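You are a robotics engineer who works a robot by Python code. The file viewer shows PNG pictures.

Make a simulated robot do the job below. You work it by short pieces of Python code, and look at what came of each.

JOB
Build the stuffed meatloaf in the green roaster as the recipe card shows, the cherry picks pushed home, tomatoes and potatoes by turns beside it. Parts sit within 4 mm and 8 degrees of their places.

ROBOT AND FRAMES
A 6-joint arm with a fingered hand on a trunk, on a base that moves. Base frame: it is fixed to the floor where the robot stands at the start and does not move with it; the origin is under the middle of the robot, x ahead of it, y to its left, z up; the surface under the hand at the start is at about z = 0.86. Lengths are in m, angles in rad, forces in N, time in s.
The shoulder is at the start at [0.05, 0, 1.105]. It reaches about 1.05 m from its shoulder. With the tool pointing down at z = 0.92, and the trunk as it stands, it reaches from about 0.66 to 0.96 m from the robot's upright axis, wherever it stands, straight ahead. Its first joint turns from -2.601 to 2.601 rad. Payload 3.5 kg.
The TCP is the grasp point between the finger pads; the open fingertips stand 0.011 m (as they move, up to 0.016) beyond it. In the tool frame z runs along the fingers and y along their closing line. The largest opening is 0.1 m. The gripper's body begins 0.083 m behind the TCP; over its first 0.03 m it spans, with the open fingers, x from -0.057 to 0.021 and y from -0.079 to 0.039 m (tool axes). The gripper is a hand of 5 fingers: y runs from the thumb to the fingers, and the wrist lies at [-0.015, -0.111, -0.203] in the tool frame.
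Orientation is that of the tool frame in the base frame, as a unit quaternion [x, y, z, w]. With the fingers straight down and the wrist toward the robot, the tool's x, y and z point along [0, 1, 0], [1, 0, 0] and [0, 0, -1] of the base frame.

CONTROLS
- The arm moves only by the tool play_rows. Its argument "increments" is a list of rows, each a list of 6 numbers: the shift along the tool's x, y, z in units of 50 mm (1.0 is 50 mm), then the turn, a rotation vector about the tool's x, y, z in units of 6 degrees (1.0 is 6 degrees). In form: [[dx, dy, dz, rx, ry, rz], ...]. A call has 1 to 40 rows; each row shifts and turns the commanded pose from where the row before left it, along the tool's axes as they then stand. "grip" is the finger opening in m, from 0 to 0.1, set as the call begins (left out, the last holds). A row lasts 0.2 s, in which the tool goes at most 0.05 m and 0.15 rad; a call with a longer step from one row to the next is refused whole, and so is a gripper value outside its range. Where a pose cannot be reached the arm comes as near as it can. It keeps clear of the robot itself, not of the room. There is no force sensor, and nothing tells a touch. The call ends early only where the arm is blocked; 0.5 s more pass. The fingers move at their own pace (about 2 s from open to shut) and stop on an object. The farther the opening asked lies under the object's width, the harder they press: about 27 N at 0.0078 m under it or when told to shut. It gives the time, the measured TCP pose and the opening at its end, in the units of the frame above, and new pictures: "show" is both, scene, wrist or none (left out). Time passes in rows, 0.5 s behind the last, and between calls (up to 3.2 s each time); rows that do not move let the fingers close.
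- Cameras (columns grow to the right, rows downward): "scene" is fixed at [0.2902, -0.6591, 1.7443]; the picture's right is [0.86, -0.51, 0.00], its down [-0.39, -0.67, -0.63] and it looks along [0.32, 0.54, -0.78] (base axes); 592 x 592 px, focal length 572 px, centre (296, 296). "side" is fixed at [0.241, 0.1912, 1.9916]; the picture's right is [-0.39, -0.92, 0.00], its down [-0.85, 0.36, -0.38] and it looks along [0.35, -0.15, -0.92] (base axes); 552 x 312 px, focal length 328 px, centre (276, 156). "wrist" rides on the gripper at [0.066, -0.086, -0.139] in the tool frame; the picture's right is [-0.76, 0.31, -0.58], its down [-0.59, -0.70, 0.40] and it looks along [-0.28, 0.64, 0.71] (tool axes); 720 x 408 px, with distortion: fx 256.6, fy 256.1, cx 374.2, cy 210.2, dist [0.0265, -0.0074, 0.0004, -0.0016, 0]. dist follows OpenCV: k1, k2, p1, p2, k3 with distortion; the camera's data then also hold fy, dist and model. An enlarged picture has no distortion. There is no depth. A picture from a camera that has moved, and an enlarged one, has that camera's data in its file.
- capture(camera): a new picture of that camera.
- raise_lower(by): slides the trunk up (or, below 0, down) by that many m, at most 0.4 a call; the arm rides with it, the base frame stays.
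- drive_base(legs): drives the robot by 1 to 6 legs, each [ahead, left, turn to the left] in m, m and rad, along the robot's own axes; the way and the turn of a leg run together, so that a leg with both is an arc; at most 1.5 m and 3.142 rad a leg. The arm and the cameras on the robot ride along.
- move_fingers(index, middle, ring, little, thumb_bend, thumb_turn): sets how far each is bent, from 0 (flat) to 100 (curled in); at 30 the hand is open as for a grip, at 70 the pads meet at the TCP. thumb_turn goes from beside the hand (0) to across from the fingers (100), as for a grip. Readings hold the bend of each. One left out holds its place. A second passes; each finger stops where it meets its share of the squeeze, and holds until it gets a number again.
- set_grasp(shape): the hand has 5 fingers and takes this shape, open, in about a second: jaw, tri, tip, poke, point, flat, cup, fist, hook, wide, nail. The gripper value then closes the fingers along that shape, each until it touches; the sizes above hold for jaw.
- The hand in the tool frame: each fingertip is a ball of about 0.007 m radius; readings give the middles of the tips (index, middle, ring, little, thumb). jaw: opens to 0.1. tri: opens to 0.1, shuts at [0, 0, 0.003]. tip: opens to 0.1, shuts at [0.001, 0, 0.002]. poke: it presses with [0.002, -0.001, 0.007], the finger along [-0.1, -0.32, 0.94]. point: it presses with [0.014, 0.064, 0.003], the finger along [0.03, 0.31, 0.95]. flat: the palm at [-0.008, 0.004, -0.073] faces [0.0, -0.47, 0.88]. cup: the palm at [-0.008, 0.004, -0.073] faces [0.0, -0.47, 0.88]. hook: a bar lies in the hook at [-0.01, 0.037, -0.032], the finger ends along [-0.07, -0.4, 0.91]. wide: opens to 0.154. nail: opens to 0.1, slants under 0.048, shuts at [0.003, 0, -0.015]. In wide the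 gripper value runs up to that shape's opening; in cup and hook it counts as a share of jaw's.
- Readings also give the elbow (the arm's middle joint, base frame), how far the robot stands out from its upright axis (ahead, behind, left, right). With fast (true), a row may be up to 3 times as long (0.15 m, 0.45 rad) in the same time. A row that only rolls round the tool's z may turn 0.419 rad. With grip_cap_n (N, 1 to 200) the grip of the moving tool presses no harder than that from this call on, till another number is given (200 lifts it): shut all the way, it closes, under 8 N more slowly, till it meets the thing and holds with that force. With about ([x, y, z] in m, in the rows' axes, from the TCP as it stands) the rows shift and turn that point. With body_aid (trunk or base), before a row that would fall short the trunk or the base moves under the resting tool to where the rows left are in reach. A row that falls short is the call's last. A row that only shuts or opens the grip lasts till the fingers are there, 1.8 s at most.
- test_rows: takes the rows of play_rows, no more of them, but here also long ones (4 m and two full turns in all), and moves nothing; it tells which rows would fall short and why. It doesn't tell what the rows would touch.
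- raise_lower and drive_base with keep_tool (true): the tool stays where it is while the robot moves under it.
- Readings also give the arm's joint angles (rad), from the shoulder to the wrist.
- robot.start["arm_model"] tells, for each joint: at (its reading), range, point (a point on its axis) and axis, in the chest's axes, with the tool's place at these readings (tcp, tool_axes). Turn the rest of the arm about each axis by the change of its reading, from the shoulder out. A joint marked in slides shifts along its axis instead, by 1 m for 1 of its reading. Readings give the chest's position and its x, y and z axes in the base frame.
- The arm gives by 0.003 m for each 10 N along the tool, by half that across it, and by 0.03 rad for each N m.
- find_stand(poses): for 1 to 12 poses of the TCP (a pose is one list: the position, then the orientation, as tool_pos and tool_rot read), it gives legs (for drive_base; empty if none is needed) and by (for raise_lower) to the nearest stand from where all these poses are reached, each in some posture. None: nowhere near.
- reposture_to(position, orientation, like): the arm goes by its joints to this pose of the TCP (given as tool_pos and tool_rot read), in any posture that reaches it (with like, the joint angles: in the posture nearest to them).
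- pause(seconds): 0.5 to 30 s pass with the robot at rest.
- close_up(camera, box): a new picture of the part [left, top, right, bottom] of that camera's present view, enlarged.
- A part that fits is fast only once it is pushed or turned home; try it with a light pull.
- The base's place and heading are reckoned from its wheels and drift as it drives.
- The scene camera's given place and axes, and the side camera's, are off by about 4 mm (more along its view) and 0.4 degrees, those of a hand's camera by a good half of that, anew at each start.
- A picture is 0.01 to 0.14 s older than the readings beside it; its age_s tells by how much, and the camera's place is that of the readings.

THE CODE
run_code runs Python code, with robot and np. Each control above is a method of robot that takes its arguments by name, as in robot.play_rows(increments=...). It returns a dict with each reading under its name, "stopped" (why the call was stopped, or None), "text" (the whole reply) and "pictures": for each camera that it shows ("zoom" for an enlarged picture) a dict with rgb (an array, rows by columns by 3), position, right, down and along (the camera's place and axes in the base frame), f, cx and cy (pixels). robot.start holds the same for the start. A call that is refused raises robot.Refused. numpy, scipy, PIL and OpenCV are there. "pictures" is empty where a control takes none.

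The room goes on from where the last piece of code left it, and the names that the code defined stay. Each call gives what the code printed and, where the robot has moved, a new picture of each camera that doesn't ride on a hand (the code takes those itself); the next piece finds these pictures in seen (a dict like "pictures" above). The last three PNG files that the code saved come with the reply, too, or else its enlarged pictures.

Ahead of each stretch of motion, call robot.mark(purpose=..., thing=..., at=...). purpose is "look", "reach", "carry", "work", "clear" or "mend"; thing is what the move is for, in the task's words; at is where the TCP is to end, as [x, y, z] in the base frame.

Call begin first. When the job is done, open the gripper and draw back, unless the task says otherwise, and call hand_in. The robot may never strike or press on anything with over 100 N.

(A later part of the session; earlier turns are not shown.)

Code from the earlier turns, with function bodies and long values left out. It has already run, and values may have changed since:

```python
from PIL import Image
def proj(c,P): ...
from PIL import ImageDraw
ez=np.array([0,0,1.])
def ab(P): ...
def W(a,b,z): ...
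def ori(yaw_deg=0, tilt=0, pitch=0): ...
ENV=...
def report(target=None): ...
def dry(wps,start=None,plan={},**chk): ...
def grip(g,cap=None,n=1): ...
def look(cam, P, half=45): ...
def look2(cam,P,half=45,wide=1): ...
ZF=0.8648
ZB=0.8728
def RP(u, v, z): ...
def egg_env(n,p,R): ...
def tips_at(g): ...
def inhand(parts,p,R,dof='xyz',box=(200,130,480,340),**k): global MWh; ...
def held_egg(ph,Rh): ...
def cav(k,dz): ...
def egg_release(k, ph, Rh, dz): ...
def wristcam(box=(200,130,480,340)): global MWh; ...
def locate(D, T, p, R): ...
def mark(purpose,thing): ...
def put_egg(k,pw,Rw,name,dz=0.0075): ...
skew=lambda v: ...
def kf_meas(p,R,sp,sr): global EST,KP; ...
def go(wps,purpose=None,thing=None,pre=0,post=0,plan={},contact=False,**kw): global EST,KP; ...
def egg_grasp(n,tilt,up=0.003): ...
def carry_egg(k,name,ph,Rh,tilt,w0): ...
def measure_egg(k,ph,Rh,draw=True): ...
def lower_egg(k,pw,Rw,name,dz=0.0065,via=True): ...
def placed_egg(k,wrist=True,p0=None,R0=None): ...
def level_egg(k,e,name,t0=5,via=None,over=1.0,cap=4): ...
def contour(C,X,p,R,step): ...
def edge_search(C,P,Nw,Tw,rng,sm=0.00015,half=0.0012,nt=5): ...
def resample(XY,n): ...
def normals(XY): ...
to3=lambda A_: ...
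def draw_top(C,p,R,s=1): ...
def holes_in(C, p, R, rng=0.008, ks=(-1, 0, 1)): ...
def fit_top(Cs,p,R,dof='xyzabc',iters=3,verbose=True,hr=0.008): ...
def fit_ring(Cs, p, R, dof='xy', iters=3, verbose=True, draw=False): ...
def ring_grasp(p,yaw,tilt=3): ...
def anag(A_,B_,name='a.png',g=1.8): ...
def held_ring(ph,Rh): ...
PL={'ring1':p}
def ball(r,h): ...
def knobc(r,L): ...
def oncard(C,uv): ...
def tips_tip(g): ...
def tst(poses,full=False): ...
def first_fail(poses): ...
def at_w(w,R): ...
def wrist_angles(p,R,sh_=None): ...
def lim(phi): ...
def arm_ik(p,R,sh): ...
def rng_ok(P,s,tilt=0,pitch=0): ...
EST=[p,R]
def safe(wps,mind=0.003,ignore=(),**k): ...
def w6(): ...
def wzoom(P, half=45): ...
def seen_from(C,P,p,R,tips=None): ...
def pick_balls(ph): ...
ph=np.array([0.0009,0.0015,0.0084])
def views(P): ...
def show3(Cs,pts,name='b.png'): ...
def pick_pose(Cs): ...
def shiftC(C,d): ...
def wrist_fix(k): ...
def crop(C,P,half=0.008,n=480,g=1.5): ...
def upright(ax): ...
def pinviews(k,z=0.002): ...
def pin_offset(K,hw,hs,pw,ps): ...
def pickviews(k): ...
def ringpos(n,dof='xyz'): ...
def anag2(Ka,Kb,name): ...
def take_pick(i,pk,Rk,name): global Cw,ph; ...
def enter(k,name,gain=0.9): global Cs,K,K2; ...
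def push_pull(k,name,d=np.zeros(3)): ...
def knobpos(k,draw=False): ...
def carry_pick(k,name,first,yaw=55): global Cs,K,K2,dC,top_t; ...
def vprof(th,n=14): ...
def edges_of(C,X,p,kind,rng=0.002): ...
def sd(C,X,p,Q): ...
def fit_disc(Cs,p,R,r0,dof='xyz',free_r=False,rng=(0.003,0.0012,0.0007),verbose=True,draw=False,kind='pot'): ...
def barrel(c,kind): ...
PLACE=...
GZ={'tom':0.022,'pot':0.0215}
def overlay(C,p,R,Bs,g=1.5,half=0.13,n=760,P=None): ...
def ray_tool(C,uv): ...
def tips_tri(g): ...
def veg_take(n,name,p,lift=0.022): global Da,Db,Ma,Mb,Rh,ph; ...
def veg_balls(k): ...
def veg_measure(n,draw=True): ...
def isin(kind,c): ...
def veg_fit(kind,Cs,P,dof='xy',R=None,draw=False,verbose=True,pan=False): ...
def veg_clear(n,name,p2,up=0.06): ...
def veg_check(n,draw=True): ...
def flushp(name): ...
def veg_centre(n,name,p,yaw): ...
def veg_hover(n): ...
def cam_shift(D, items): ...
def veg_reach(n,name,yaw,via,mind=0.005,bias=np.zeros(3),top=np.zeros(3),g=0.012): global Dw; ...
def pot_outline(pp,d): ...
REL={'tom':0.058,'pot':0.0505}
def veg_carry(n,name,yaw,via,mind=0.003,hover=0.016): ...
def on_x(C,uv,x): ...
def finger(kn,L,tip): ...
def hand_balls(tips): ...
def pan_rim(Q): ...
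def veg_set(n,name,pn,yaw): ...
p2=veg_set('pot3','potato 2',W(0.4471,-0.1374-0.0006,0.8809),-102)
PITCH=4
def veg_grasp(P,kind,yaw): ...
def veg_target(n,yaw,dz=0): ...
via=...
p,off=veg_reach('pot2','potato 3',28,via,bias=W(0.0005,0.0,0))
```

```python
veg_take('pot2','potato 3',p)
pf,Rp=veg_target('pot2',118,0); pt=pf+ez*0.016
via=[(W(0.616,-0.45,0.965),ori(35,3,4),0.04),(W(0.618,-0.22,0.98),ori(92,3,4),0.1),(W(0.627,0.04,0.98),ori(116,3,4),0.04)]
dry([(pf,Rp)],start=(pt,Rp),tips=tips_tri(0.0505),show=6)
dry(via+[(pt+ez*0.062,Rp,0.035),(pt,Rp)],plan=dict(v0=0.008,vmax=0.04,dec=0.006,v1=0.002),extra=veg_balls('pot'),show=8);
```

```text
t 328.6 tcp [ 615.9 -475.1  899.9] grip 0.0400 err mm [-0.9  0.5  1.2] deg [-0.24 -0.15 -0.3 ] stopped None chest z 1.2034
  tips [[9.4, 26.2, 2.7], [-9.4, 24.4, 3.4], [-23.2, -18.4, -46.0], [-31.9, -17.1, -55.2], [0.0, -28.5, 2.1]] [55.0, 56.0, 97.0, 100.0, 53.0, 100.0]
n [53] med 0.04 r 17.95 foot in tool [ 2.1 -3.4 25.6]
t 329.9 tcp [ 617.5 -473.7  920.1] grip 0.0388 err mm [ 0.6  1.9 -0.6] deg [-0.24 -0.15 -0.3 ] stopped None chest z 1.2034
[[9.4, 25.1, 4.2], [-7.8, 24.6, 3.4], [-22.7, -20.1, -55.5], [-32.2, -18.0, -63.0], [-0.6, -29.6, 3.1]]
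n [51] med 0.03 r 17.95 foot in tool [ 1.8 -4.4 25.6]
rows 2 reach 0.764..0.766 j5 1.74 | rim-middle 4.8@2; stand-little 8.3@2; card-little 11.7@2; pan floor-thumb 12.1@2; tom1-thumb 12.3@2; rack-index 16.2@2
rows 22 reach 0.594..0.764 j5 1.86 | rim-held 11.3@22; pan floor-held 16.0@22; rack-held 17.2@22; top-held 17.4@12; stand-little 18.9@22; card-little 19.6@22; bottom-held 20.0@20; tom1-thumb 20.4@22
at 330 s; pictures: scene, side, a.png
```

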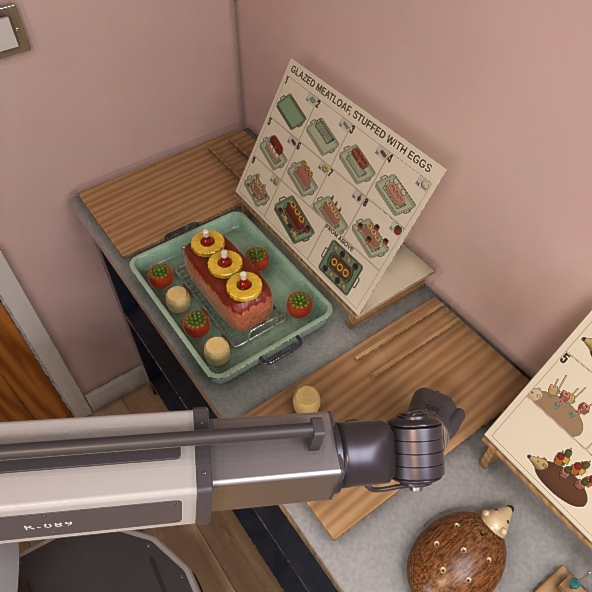

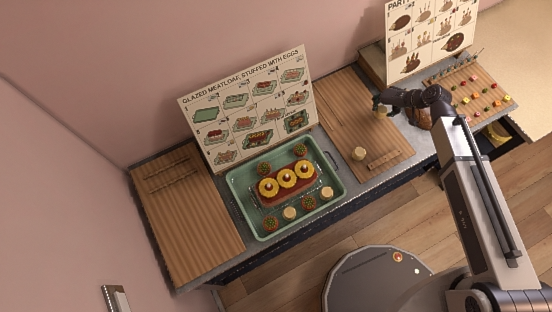

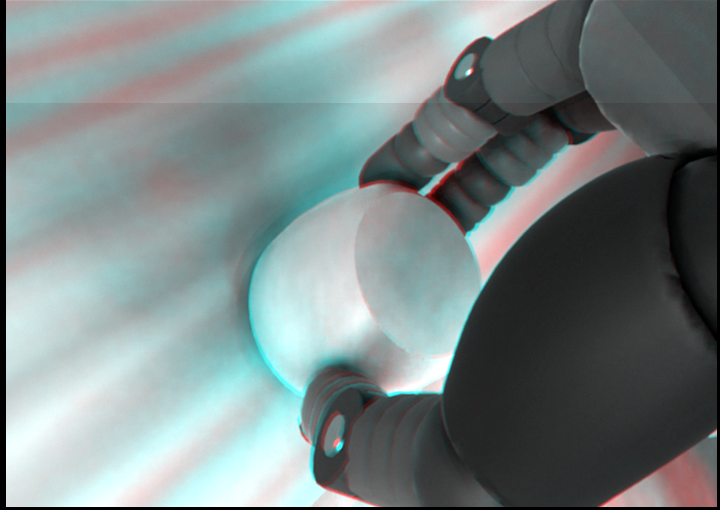

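```python
pw,pf=veg_carry('pot2','potato 3',118,via)
```

```text
final: rows 2 reach 0.764..0.766 j5 1.74 | rim-middle 4.8@2; stand-little 8.3@2; card-little 11.7@2; pan floor-thumb 12.1@2; tom1-thumb 12.3@2
rows 22 reach 0.594..0.764 j5 1.86 | rim-held 11.3@22; pan floor-held 16.0@22; rack-held 17.2@22; top-held 17.4@12; stand-little 18.9@22; card-little 19.6@22; bottom-held 20.0@20
t 335.3 tcp [631.4  87.4 908.1] grip 0.0389 err mm [ 0.8 -1.6  1.4] deg [ 0.07 -0.33  0.21] stopped None chest z 1.2043
t 335.3 tcp [631.4  87.4 908.1] grip 0.0389 err mm [ 0.4 -0.9  0.7] deg [ 0.05 -0.31  0.22] stopped None chest z 1.2043
n [65] med 0.19 ring1 [ 0.96  0.86 -0.55]
n [46] med 0.04 r 17.95 wrist [631.6  85.1 881.5] with the ring [630.6  84.2 882. ]
n [0, 22] med 0.04 r 17.95 fixed cameras [631.2  85.8 882. ] place [631.3  86.5 864.8]
at 335 s; pictures: scene, side, a.png, b.png
```

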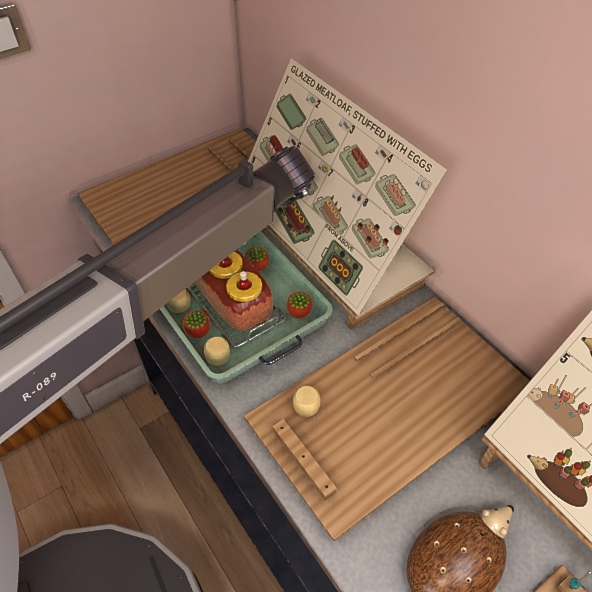

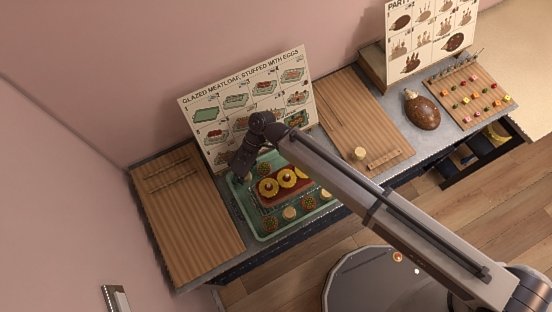

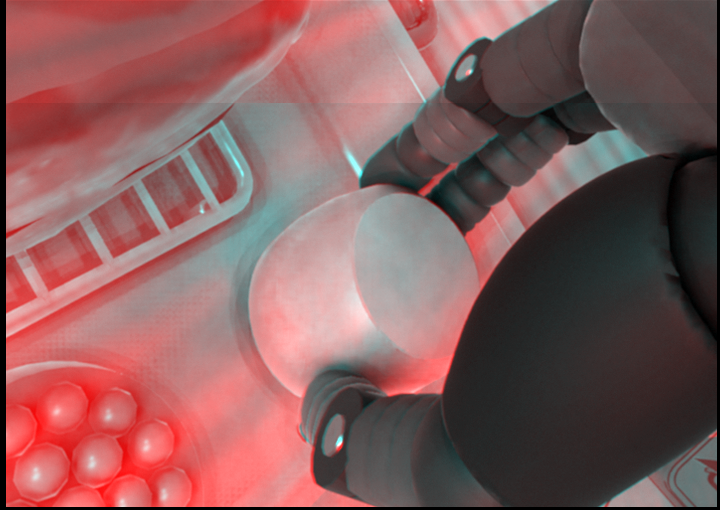

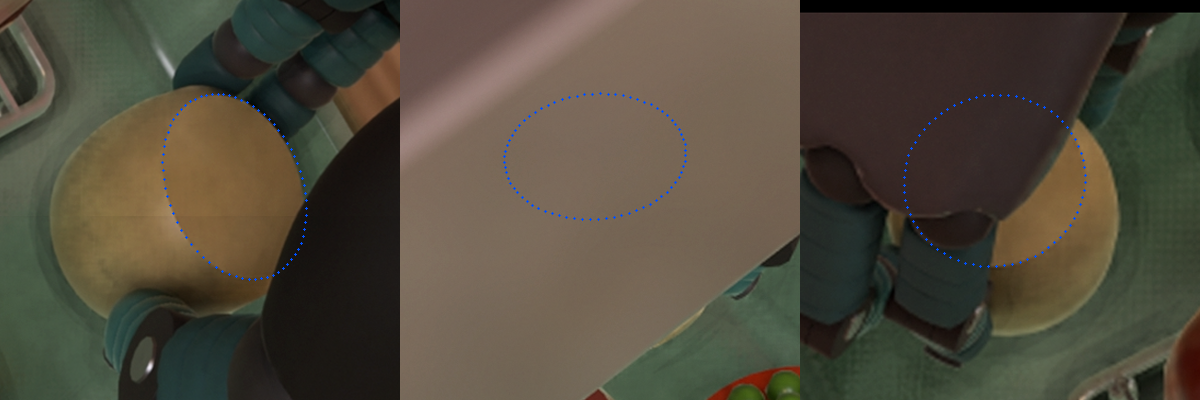

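```python
pp=EST[0]+EST[1]@ph
Dall=wristcam((100,100,480,408))
q,_=veg_fit('tom',[Dall],PL['tom1'],'xy',pan=True); print('tom1 by wrist, off',(ab(q-PL['tom1'])*1000).round(1))
veg_check('tom1',False)
pw2,pf2=pot_outline(pp,W(-0.001,-0.0008,0.0004))
Cd=look('side',pp+ez*0.03,14); K=crop(Cd,pw+ez*0.03,0.03,800,2.0); I=Image.fromarray(K['rgb']); d=ImageDraw.Draw(I); t=np.linspace(0,6.283,60)
for q in proj(K,pw+ez*0.0376+0.01795*np.c_[np.cos(t),np.sin(t),0*t]): d.ellipse([q[0]-1,q[1]-1,q[0]+1,q[1]+1],fill=(0,80,255))
I.save('a.png')
```

```text
n [81] med 0.13  tom1 by wrist, off [-0.5  0.4  0. ]
n [93, 82] med 0.10  tom1 [630.4  12.5 864.8] off [-1.2  0.2  0. ]
n [12, 16] med 0.06  outline, fixed [631.5  85.8 881.9]
n [38] med 0.16  outline, wrist with the ring [630.4  84.  881.9]
at 335 s; pictures: b.png, a.png
```

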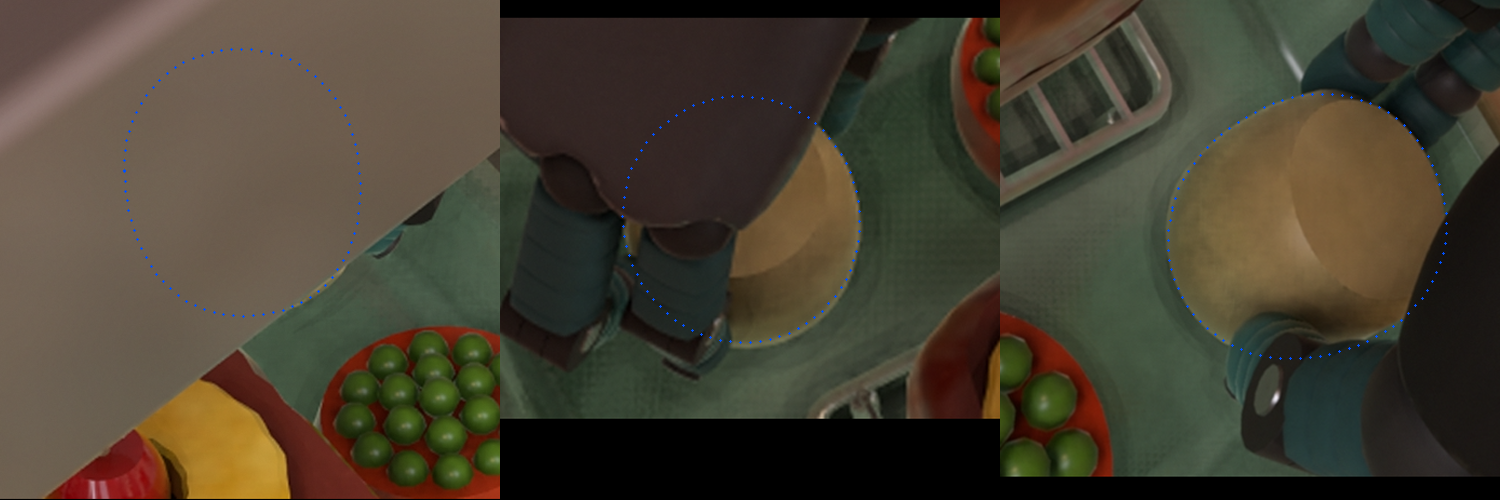

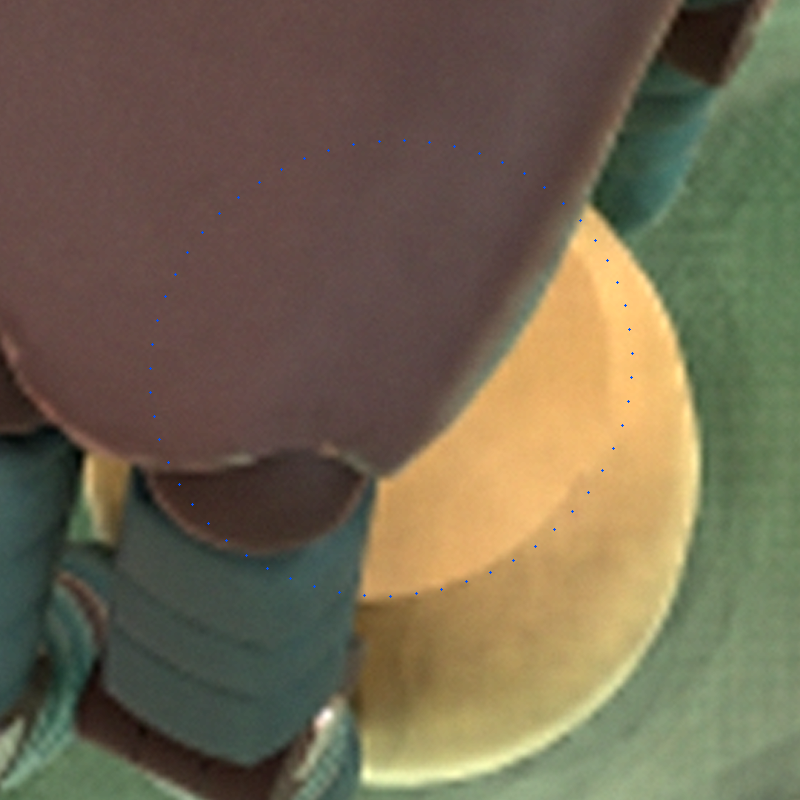

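```python
p2=veg_set('pot2','potato 3',W(0.6312,0.0859,0.8816),118)
```

```text
rows 4 reach 0.764..0.767 j5 1.74 | rim-middle 4.9@4; stand-little 7.8@4; card-little 11.2@4; pan floor-thumb 11.9@4; tom1-thumb 12.2@4
t 336.6 tcp [631.6  88.8 890.8] grip 0.0389 err mm [ 0.6 -0.1  0.3] deg [ 0.05 -0.31  0.22] stopped None chest z 1.2044
t 338.1 tcp [631.9  89.2 890.3] grip 0.0500 err mm [ 0.9  0.3 -0.2] deg [ 0.05 -0.31  0.22] stopped None chest z 1.2043
  tips [[8.8, 32.2, 4.3], [-7.8, 32.7, 3.7], [-23.1, -16.7, -44.9], [-32.9, -17.2, -53.7], [-0.2, -33.8, 2.9]] [51.0, 50.0, 96.0, 98.0, 50.0, 100.0]
n [0, 23] med 0.05 r 17.95 fixed cameras [631.1  86.9 864.8] place [631.3  86.5 864.8]
n [44] med 0.05 r 17.95 wrist [631.3  85.8 864.8] in tool [ 2.6 -4.7 25.3]
at 338 s; pictures: scene, side, a.png, b.png
```

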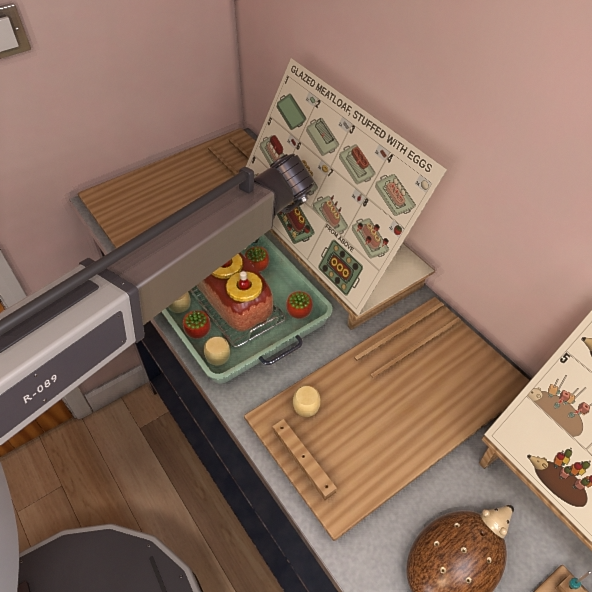

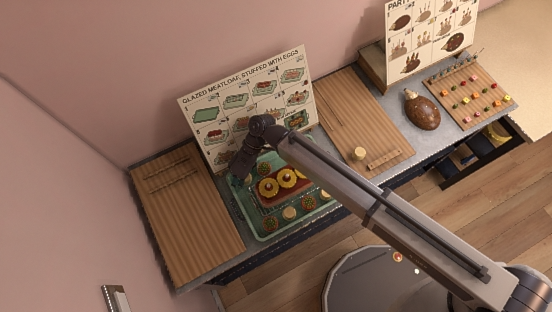

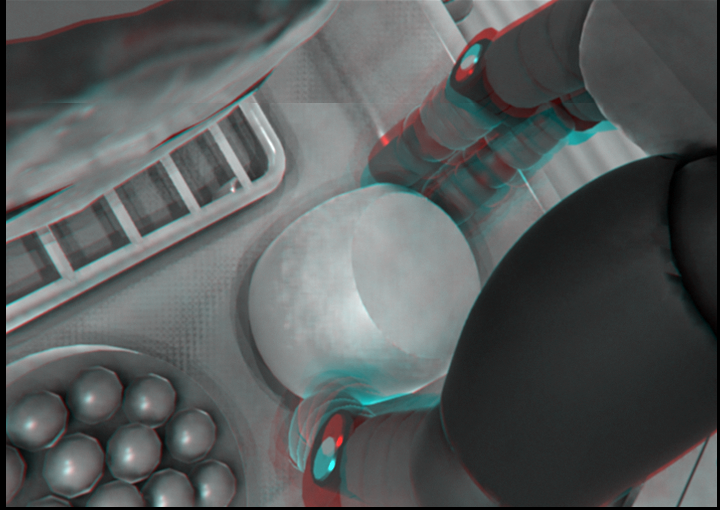

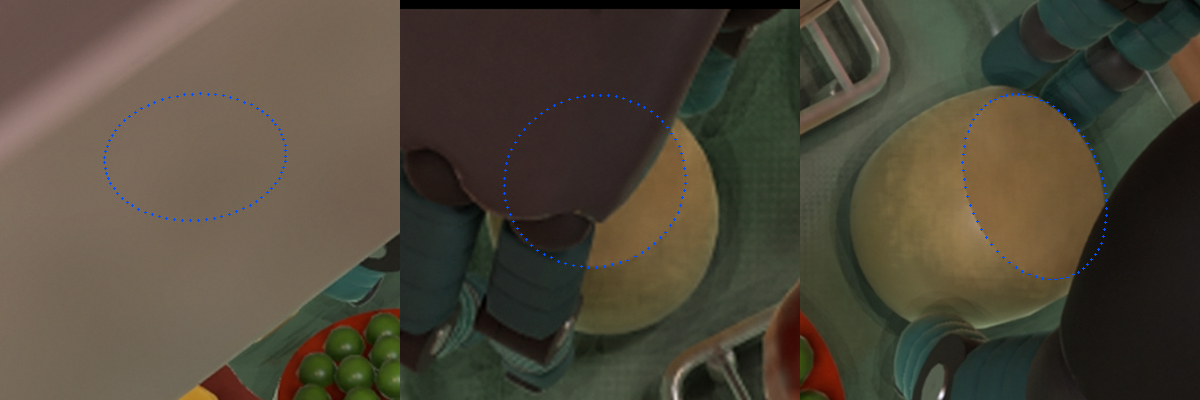

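```python
veg_clear('pot2','potato 3',p2+EST[1][:,1]*0.001)
via=[(W(0.627,0.04,0.98),ori(116,3,4),0.04),(W(0.615,-0.17,0.985),ori(104,3,4),0.08)]
p,off=veg_reach('pot1','potato 4',96,via)
for n in ('pot2','tom1','tom2'): veg_check(n)
flushp('b.png')
```

```text
rows 5 reach 0.760..0.767 j5 1.81 | pot2-thumb -0.4@0; rim-middle 4.8@0; stand-little 7.8@0; card-little 11.2@0
t 339.6 tcp [631.7  87.8 950.5] grip 0.0500 err mm [-0.5  1.2  0. ] deg [ 0.05 -0.31  0.22] stopped None chest z 1.2043
rows 16 reach 0.585..0.760 j5 1.87 | pot1-thumb 4.3@15; boardR-thumb 11.0@16; top-index 13.0@1; ring3-index 22.7@6; counter-thumb 23.8@16; ring1-index 25.5@3
t 344.0 tcp [ 519.2 -315.7  896.2] grip 0.0572 err mm [ 0.8 -0.5 -1.7] deg [ 0.09 -0.27 -0.02] stopped None chest z 1.2045
t 344.0 tcp [ 519.2 -315.7  896.2] grip 0.0572 err mm [ 0.5 -0.3 -1. ] deg [ 0.07 -0.25 -0.02] stopped None chest z 1.2045
n [50] med 0.04 r 17.95 [ 519.  -316.8  872.8] off the wanted grasp, tool axes [-1.1 -1.2 -0.7]
n [51, 72] med 0.10 r 17.95 pot2 [631.   86.9 864.8] off [-0.3  0.4  0. ]
n [86, 87] med 0.15  tom1 [630.4  12.5 864.8] off [-1.2  0.2  0. ]
n [140, 74] med 0.16  tom2 [ 631.7 -136.2  864.8] off [-0.2  0.3  0. ]
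at 344 s; pictures: scene, side
```

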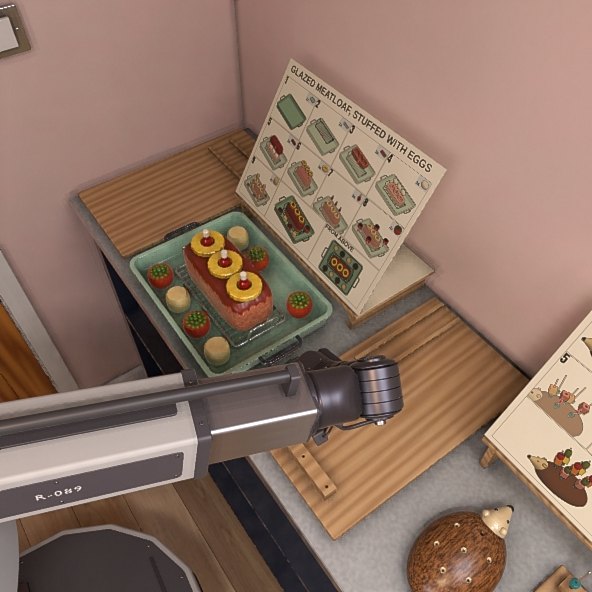

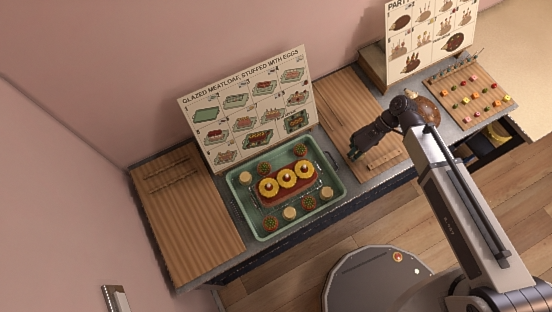

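```python
veg_take('pot1','potato 4',p)
via=[(W(0.53,-0.305,0.965),ori(98,3,4),0.04),(W(0.62,-0.17,0.98),ori(110,3,4),0.07)]
for yaw in (114,117,120,123):
    pf,Rp=veg_target('pot1',yaw,0); pt=pf+ez*0.016
    dry([(pf,Rp)],start=(pt+ez*0.05,Rp),tips=tips_tri(0.0505),show=6)
pf,Rp=veg_target('pot1',118,0); pt=pf+ez*0.016
dry(via+[(pt+ez*0.062,Rp,0.035),(pt,Rp)],plan=dict(v0=0.008,vmax=0.04,dec=0.006,v1=0.002),extra=veg_balls('pot'),show=8);
```

```text
t 345.5 tcp [ 519.3 -316.   896.5] grip 0.0390 err mm [ 0.6 -0.6 -0.7] deg [ 0.07 -0.25 -0.02] stopped None chest z 1.2046
  tips [[9.2, 25.5, 4.0], [-8.3, 25.2, 3.8], [-23.4, -18.8, -50.1], [-30.5, -17.7, -59.4], [0.2, -28.9, 3.0]] [56.0, 56.0, 99.0, 100.0, 54.0, 100.0]
n [53] med 0.04 r 17.95 foot in tool [ 1.5 -3.9 24.1]
t 346.8 tcp [ 518.7 -316.3  919.7] grip 0.0373 err mm [-0.1 -0.9  0.5] deg [ 0.07 -0.25 -0.02] stopped None chest z 1.2045
[[9.2, 25.5, 4.0], [-8.3, 25.2, 3.8], [-23.4, -19.8, -54.4], [-31.7, -17.0, -63.4], [0.2, -28.9, 3.0]]
n [52] med 0.05 r 17.95 foot in tool [ 1.7 -4.5 24.1]
rows 5 reach 0.715..0.723 j5 1.82 | tom1-middle 1.9@5; rack-index 6.7@5; stand-little 6.7@5; top-index 6.9@2; bottom-index 8.4@5; rim-thumb 9.6@5
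rows 5 reach 0.721..0.729 j5 1.81 | tom1-middle 2.9@5; top-index 4.9@2; rack-index 5.5@5; bottom-index 6.6@5; stand-little 7.3@5; rim-thumb 7.9@5
rows 5 reach 0.727..0.735 j5 1.81 | top-index 3.0@2; tom1-middle 4.1@5; rack-index 4.6@5; bottom-index 4.8@5; rim-thumb 6.2@5; stand-little 8.1@5
rows 5 reach 0.733..0.741 j5 1.81 | top-index 1.2@2; bottom-index 3.1@5; rack-index 3.7@5; rim-thumb 4.6@5; tom1-middle 5.5@5; stand-little 8.9@5
rows 13 reach 0.588..0.729 j5 1.85 | top-index 5.9@11; bottom-index 10.9@13; rim-held 11.1@13; tom1-middle 14.1@13; pan floor-held 16.0@13; stand-little 17.5@13; rack-held 17.6@13; card-little 18.7@13
at 347 s; pictures: scene, side, a.png
```

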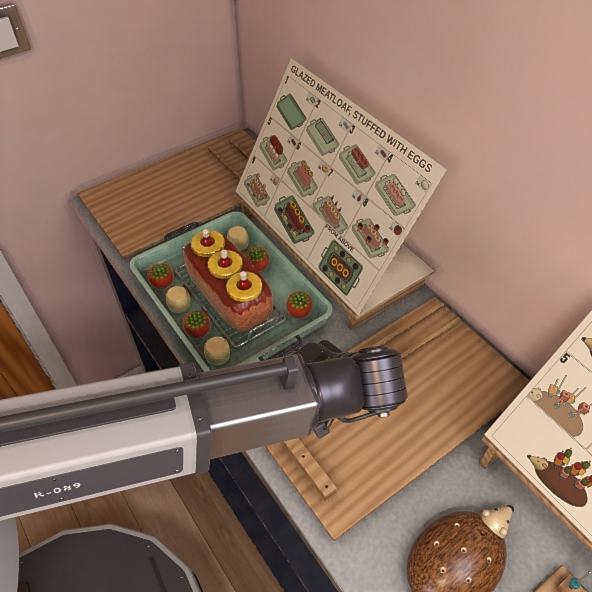

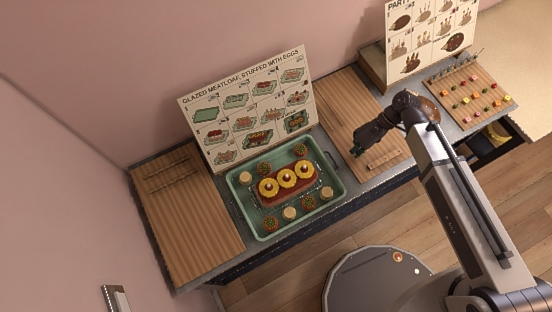

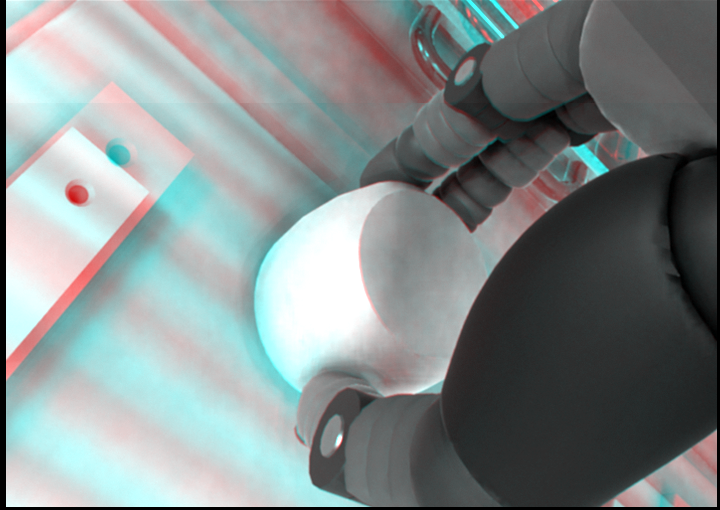

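```python
pw,pf=veg_carry('pot1','potato 4',117,via)
```

```text
final: rows 2 reach 0.727..0.729 j5 1.72 | tom1-middle 2.9@2; top-index 4.9@0; rack-index 5.5@2; bottom-index 6.6@2; stand-little 7.3@2
rows 13 reach 0.588..0.727 j5 1.85 | top-index 6.5@11; rim-held 11.1@13; bottom-index 11.4@13; tom1-middle 13.9@13; pan floor-held 16.0@13; stand-little 17.4@13; rack-held 17.6@13
t 350.7 tcp [632.  -59.5 904.3] grip 0.0383 err mm [ 1.2 -0.1 -0.9] deg [-0.05 -0.18 -0.2 ] stopped None chest z 1.2039
t 350.7 tcp [632.  -59.5 904.3] grip 0.0383 err mm [ 0.8 -0.  -0.6] deg [-0.05 -0.18 -0.19] stopped None chest z 1.2039
n [70] med 0.19 ring3 [ 1.94 -1.53  0.42]
n [52] med 0.06 r 17.95 wrist [632.  -62.4 880.5] with the ring [630.1 -60.8 880.1]
n [5, 22] med 0.03 r 17.95 fixed cameras [631.2 -61.3 880.1] place [631.7 -62.2 864.8]
at 351 s; pictures: scene, side, a.png, b.png
```

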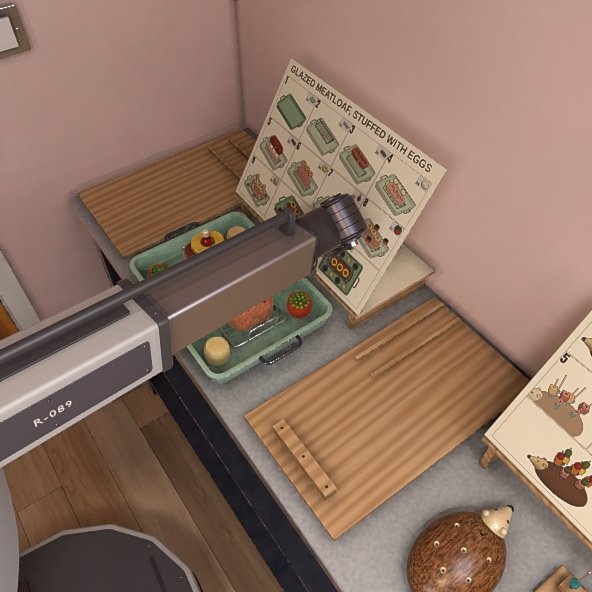

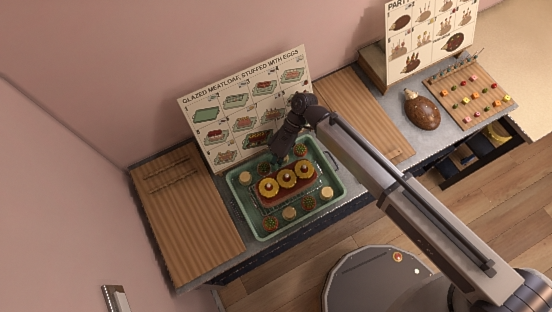

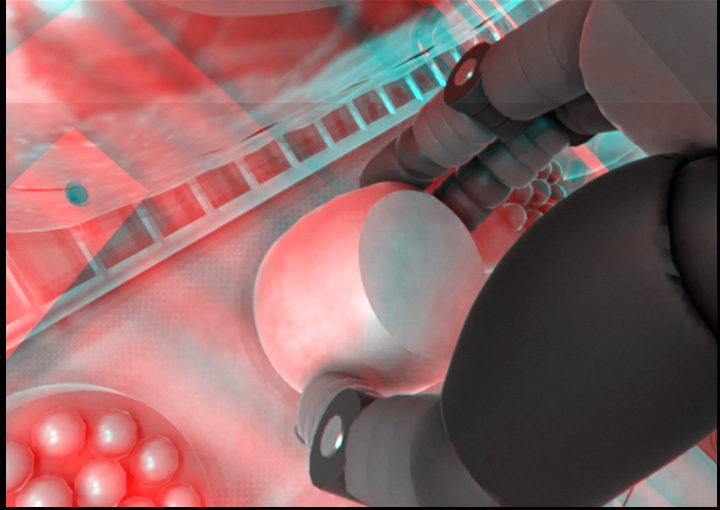

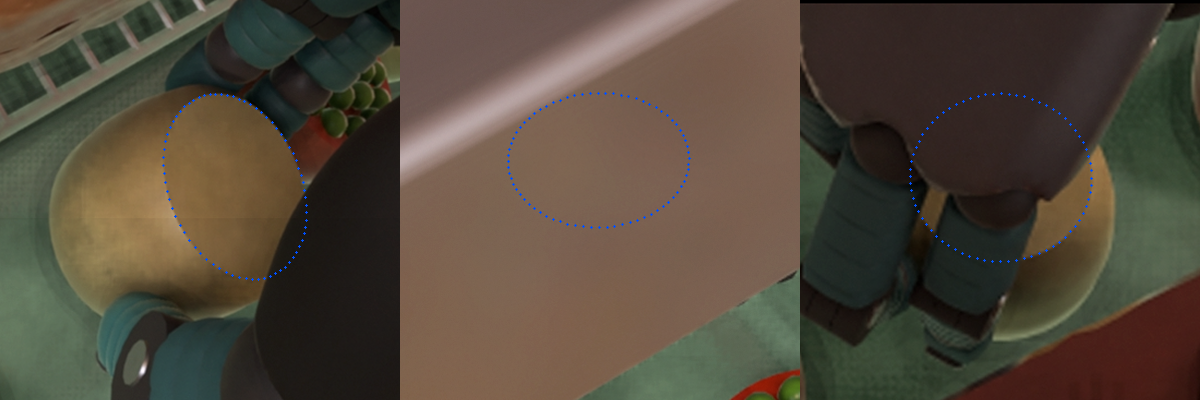

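```python
p2=veg_set('pot1','potato 4',W(0.6310,-0.0612,0.8803),117)
```

```text
rows 4 reach 0.728..0.731 j5 1.72 | tom1-middle 3.5@4; top-index 5.3@0; rack-index 6.3@4; stand-little 6.4@4; rim-thumb 7.0@4
t 352.0 tcp [632.2 -61.  888.9] grip 0.0394 err mm [ 0.4 -0.6 -0.4] deg [-0.05 -0.18 -0.19] stopped None chest z 1.2039
t 353.5 tcp [632.2 -61.1 889.2] grip 0.0504 err mm [ 0.4 -0.7 -0.1] deg [-0.05 -0.18 -0.19] stopped None chest z 1.2039
  tips [[9.2, 32.2, 3.5], [-8.3, 32.3, 3.8], [-23.2, -19.3, -45.3], [-32.9, -16.9, -51.7], [-0.1, -32.7, 3.6]] [50.0, 50.0, 96.0, 98.0, 50.0, 100.0]
n [7, 21] med 0.04 r 17.95 fixed cameras [630.6 -62.5 864.8] place [631.7 -62.2 864.8]
n [45] med 0.05 r 17.95 wrist [632.2 -63.2 864.8] in tool [ 2.2 -4.4 24.2]
at 353 s; pictures: scene, side, a.png, b.png
```

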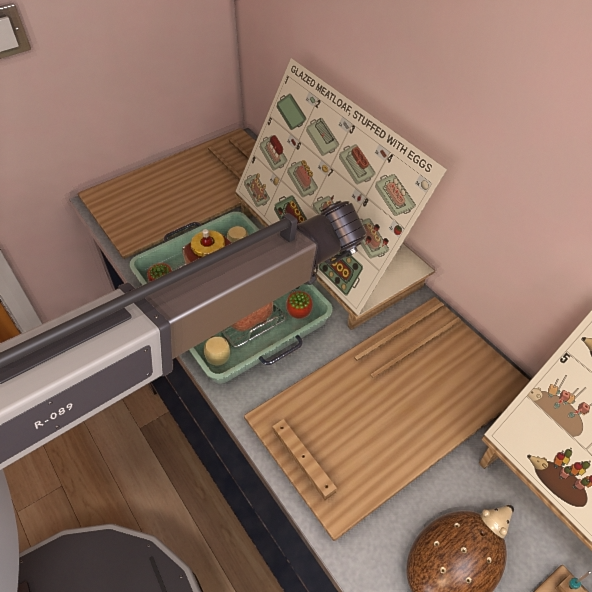

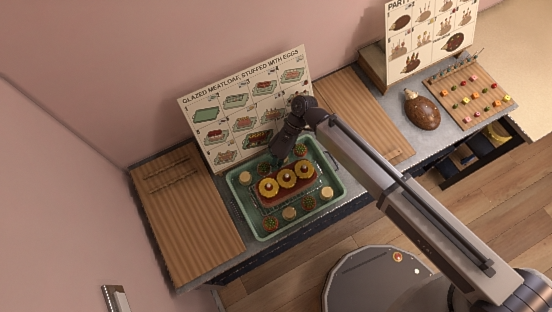

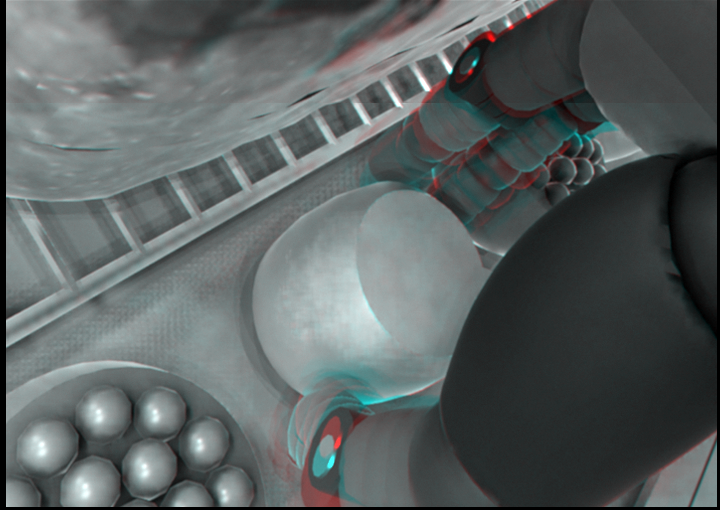

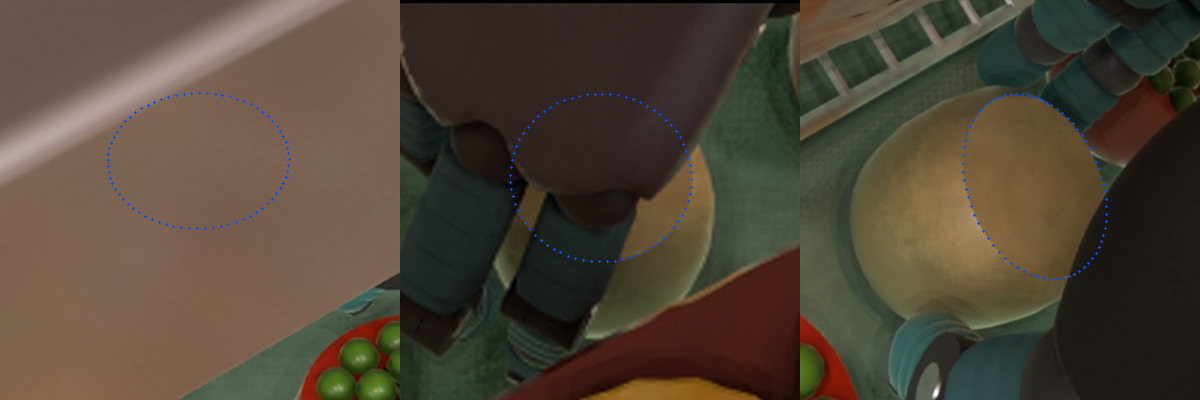

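```python
veg_clear('pot1','potato 4',p2+EST[1][:,1]*0.0005,up=0.075)
p0,R0=EST
wps=[(W(0.628,-0.10,1.015),ori(112,3,4),0.04),(W(0.56,-0.38,1.06),ori(45,0,0))]
pl=dict(v0=0.012)
safe(wps,0.004,plan=pl,show=5); dry(wps,plan=pl,tips=tips_tri(0.1),show=5)
```

```text
rows 6 reach 0.723..0.731 j5 1.83 | pot1-thumb -0.9@0; tom1-middle 3.7@0; top-index 5.7@0; rack-index 6.1@0
t 355.1 tcp [631.  -63.1 965.6] grip 0.0512 err mm [-2.  -0.3  1.3] deg [ 0.09 -0.27 -0.19] stopped None chest z 1.2039
rows 13 reach 0.553..0.723 j5 1.99 | top-index 15.8@0; ring2-index 29.4@0; stand-thumb 39.8@0; card-thumb 40.9@0; ring3-index 42.9@1
rows 13 reach 0.553..0.723 j5 1.99 | top-index 6.9@0; ring2-index 20.8@0; card-thumb 31.0@0; stand-thumb 32.4@0; pick2-index 41.7@1
at 355 s; pictures: scene, side
```

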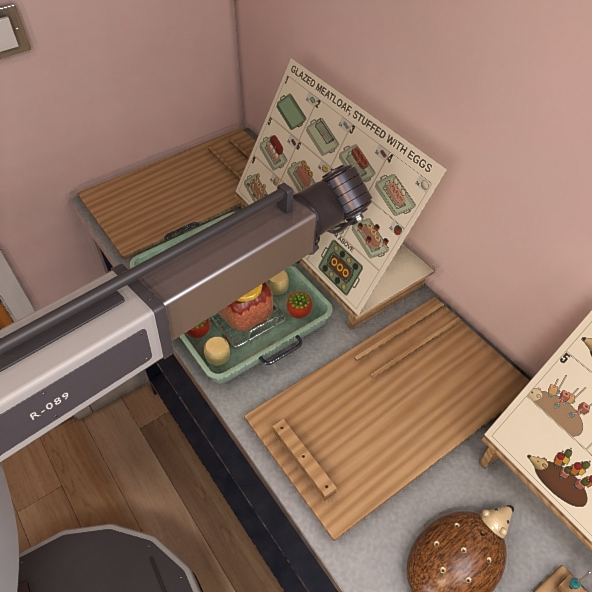

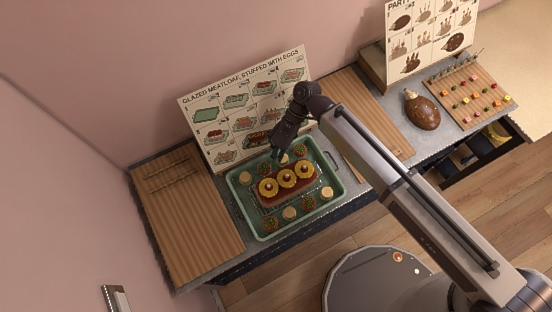

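```python
wps=[(W(0.628,-0.10,1.005),ori(112,3,4),0.04),(W(0.585,-0.33,1.015),ori(60,1,1),0.06),(W(0.565,-0.40,1.05),ori(38,0,0))]
safe(wps,0.004,plan=pl,tips=tips_tri(0.1),show=5)
go(wps,'clear','the finished meatloaf',plan=pl,grip=0.1); report(tuple(EST))
for n in ('tom1','tom2','tom3','tom4'):
    tg=RP(*PLACE[n],ZF); Cs=[look('scene',tg+ez*0.02,30),look('side',tg+ez*0.02,20)]
    p,R=veg_fit('tom',Cs,PL[n],'xyz',pan=True); print(n,'off',(ab(p-tg)*1000).round(1))
for n in ('pot1','pot2','pot3','pot4'):
    tg=RP(*PLACE[n],ZF); Cs=[look('scene',tg+ez*0.02,30),look('side',tg+ez*0.02,20)]
    p,R=veg_fit('pot',Cs,tg,'xyzab',pan=True); print(n,'off',(ab(p-tg)*1000).round(1),'tilt %.1f'%np.degrees(np.arccos(-R[2,2])))
for k in (1,0,-1): knobpos(k)
for n in ('ring1','ring2','ring3'): print(n,ringpos(n))
Pc=RP(0,0,0.9); F1=look2('scene',Pc,115,2); F2=look2('side',Pc,75,2)
Image.fromarray(np.clip(F1['rgb']*1.15,0,255).astype(np.uint8)).save('a.png'); Image.fromarray(np.clip(F2['rgb']*1.15,0,255).astype(np.uint8)).save('b.png')
```

```text
rows 14 reach 0.551..0.723 j5 1.94 | top-index 6.9@0; ring2-index 20.7@0; card-thumb 31.0@0; stand-thumb 32.4@0; ring3-index 41.4@3
t 358.8 tcp [ 565.  -401.1 1049.7] grip 0.0999 err mm [-0.  -1.1 -0.3] deg [-0.01 -0.26  0.42] stopped None chest z 1.203
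t 358.8 tcp [ 565.  -401.1 1049.7] grip 0.0999 err mm [-0.  -0.7 -0.2] deg [-0.02 -0.25  0.41] stopped None chest z 1.203
n [77, 60] med 0.08  tom1 off [-1.3  0.1  0.3]
n [89, 30] med 0.07  tom2 off [-0.3  0.2  0.3]
n [101, 65] med 0.12  tom3 off [ 0.4 -1.3  0.5]
n [56, 25] med 0.01  tom4 off [-0.2 -0.3 -0. ]
n [61, 70] med 0.06 r 17.95 pot1 off [-1.5 -0.1  0.4] tilt 0.3
n [51, 71] med 0.05 r 17.95 pot2 off [-0.5  0.5  0.5] tilt 0.2
n [37, 62] med 0.14 r 17.95 pot3 off [ 2.8 -6.1  4.9] tilt 12.2
n [63, 69] med 0.05 r 17.95 pot4 off [0.2 0.2 0.5] tilt 0.2
n [40, 26] med 0.04  knob 1 [539.7  39.8 983.8] [539.6  39.7 983.8]
n [39, 23] med 0.04  knob 0 [540.1 -26.  983.7] [539.9 -26.2 983.8]
n [39, 24] med 0.05  knob -1 [540.5 -91.9 983.8] [540.2 -92.3 983.8]
ring1 [540.3  39.7 965.7]
ring2 [539.5 -26.1 965.6]
ring3 [539.5 -92.6 965.5]
at 359 s; pictures: scene, side, a.png, b.png
```

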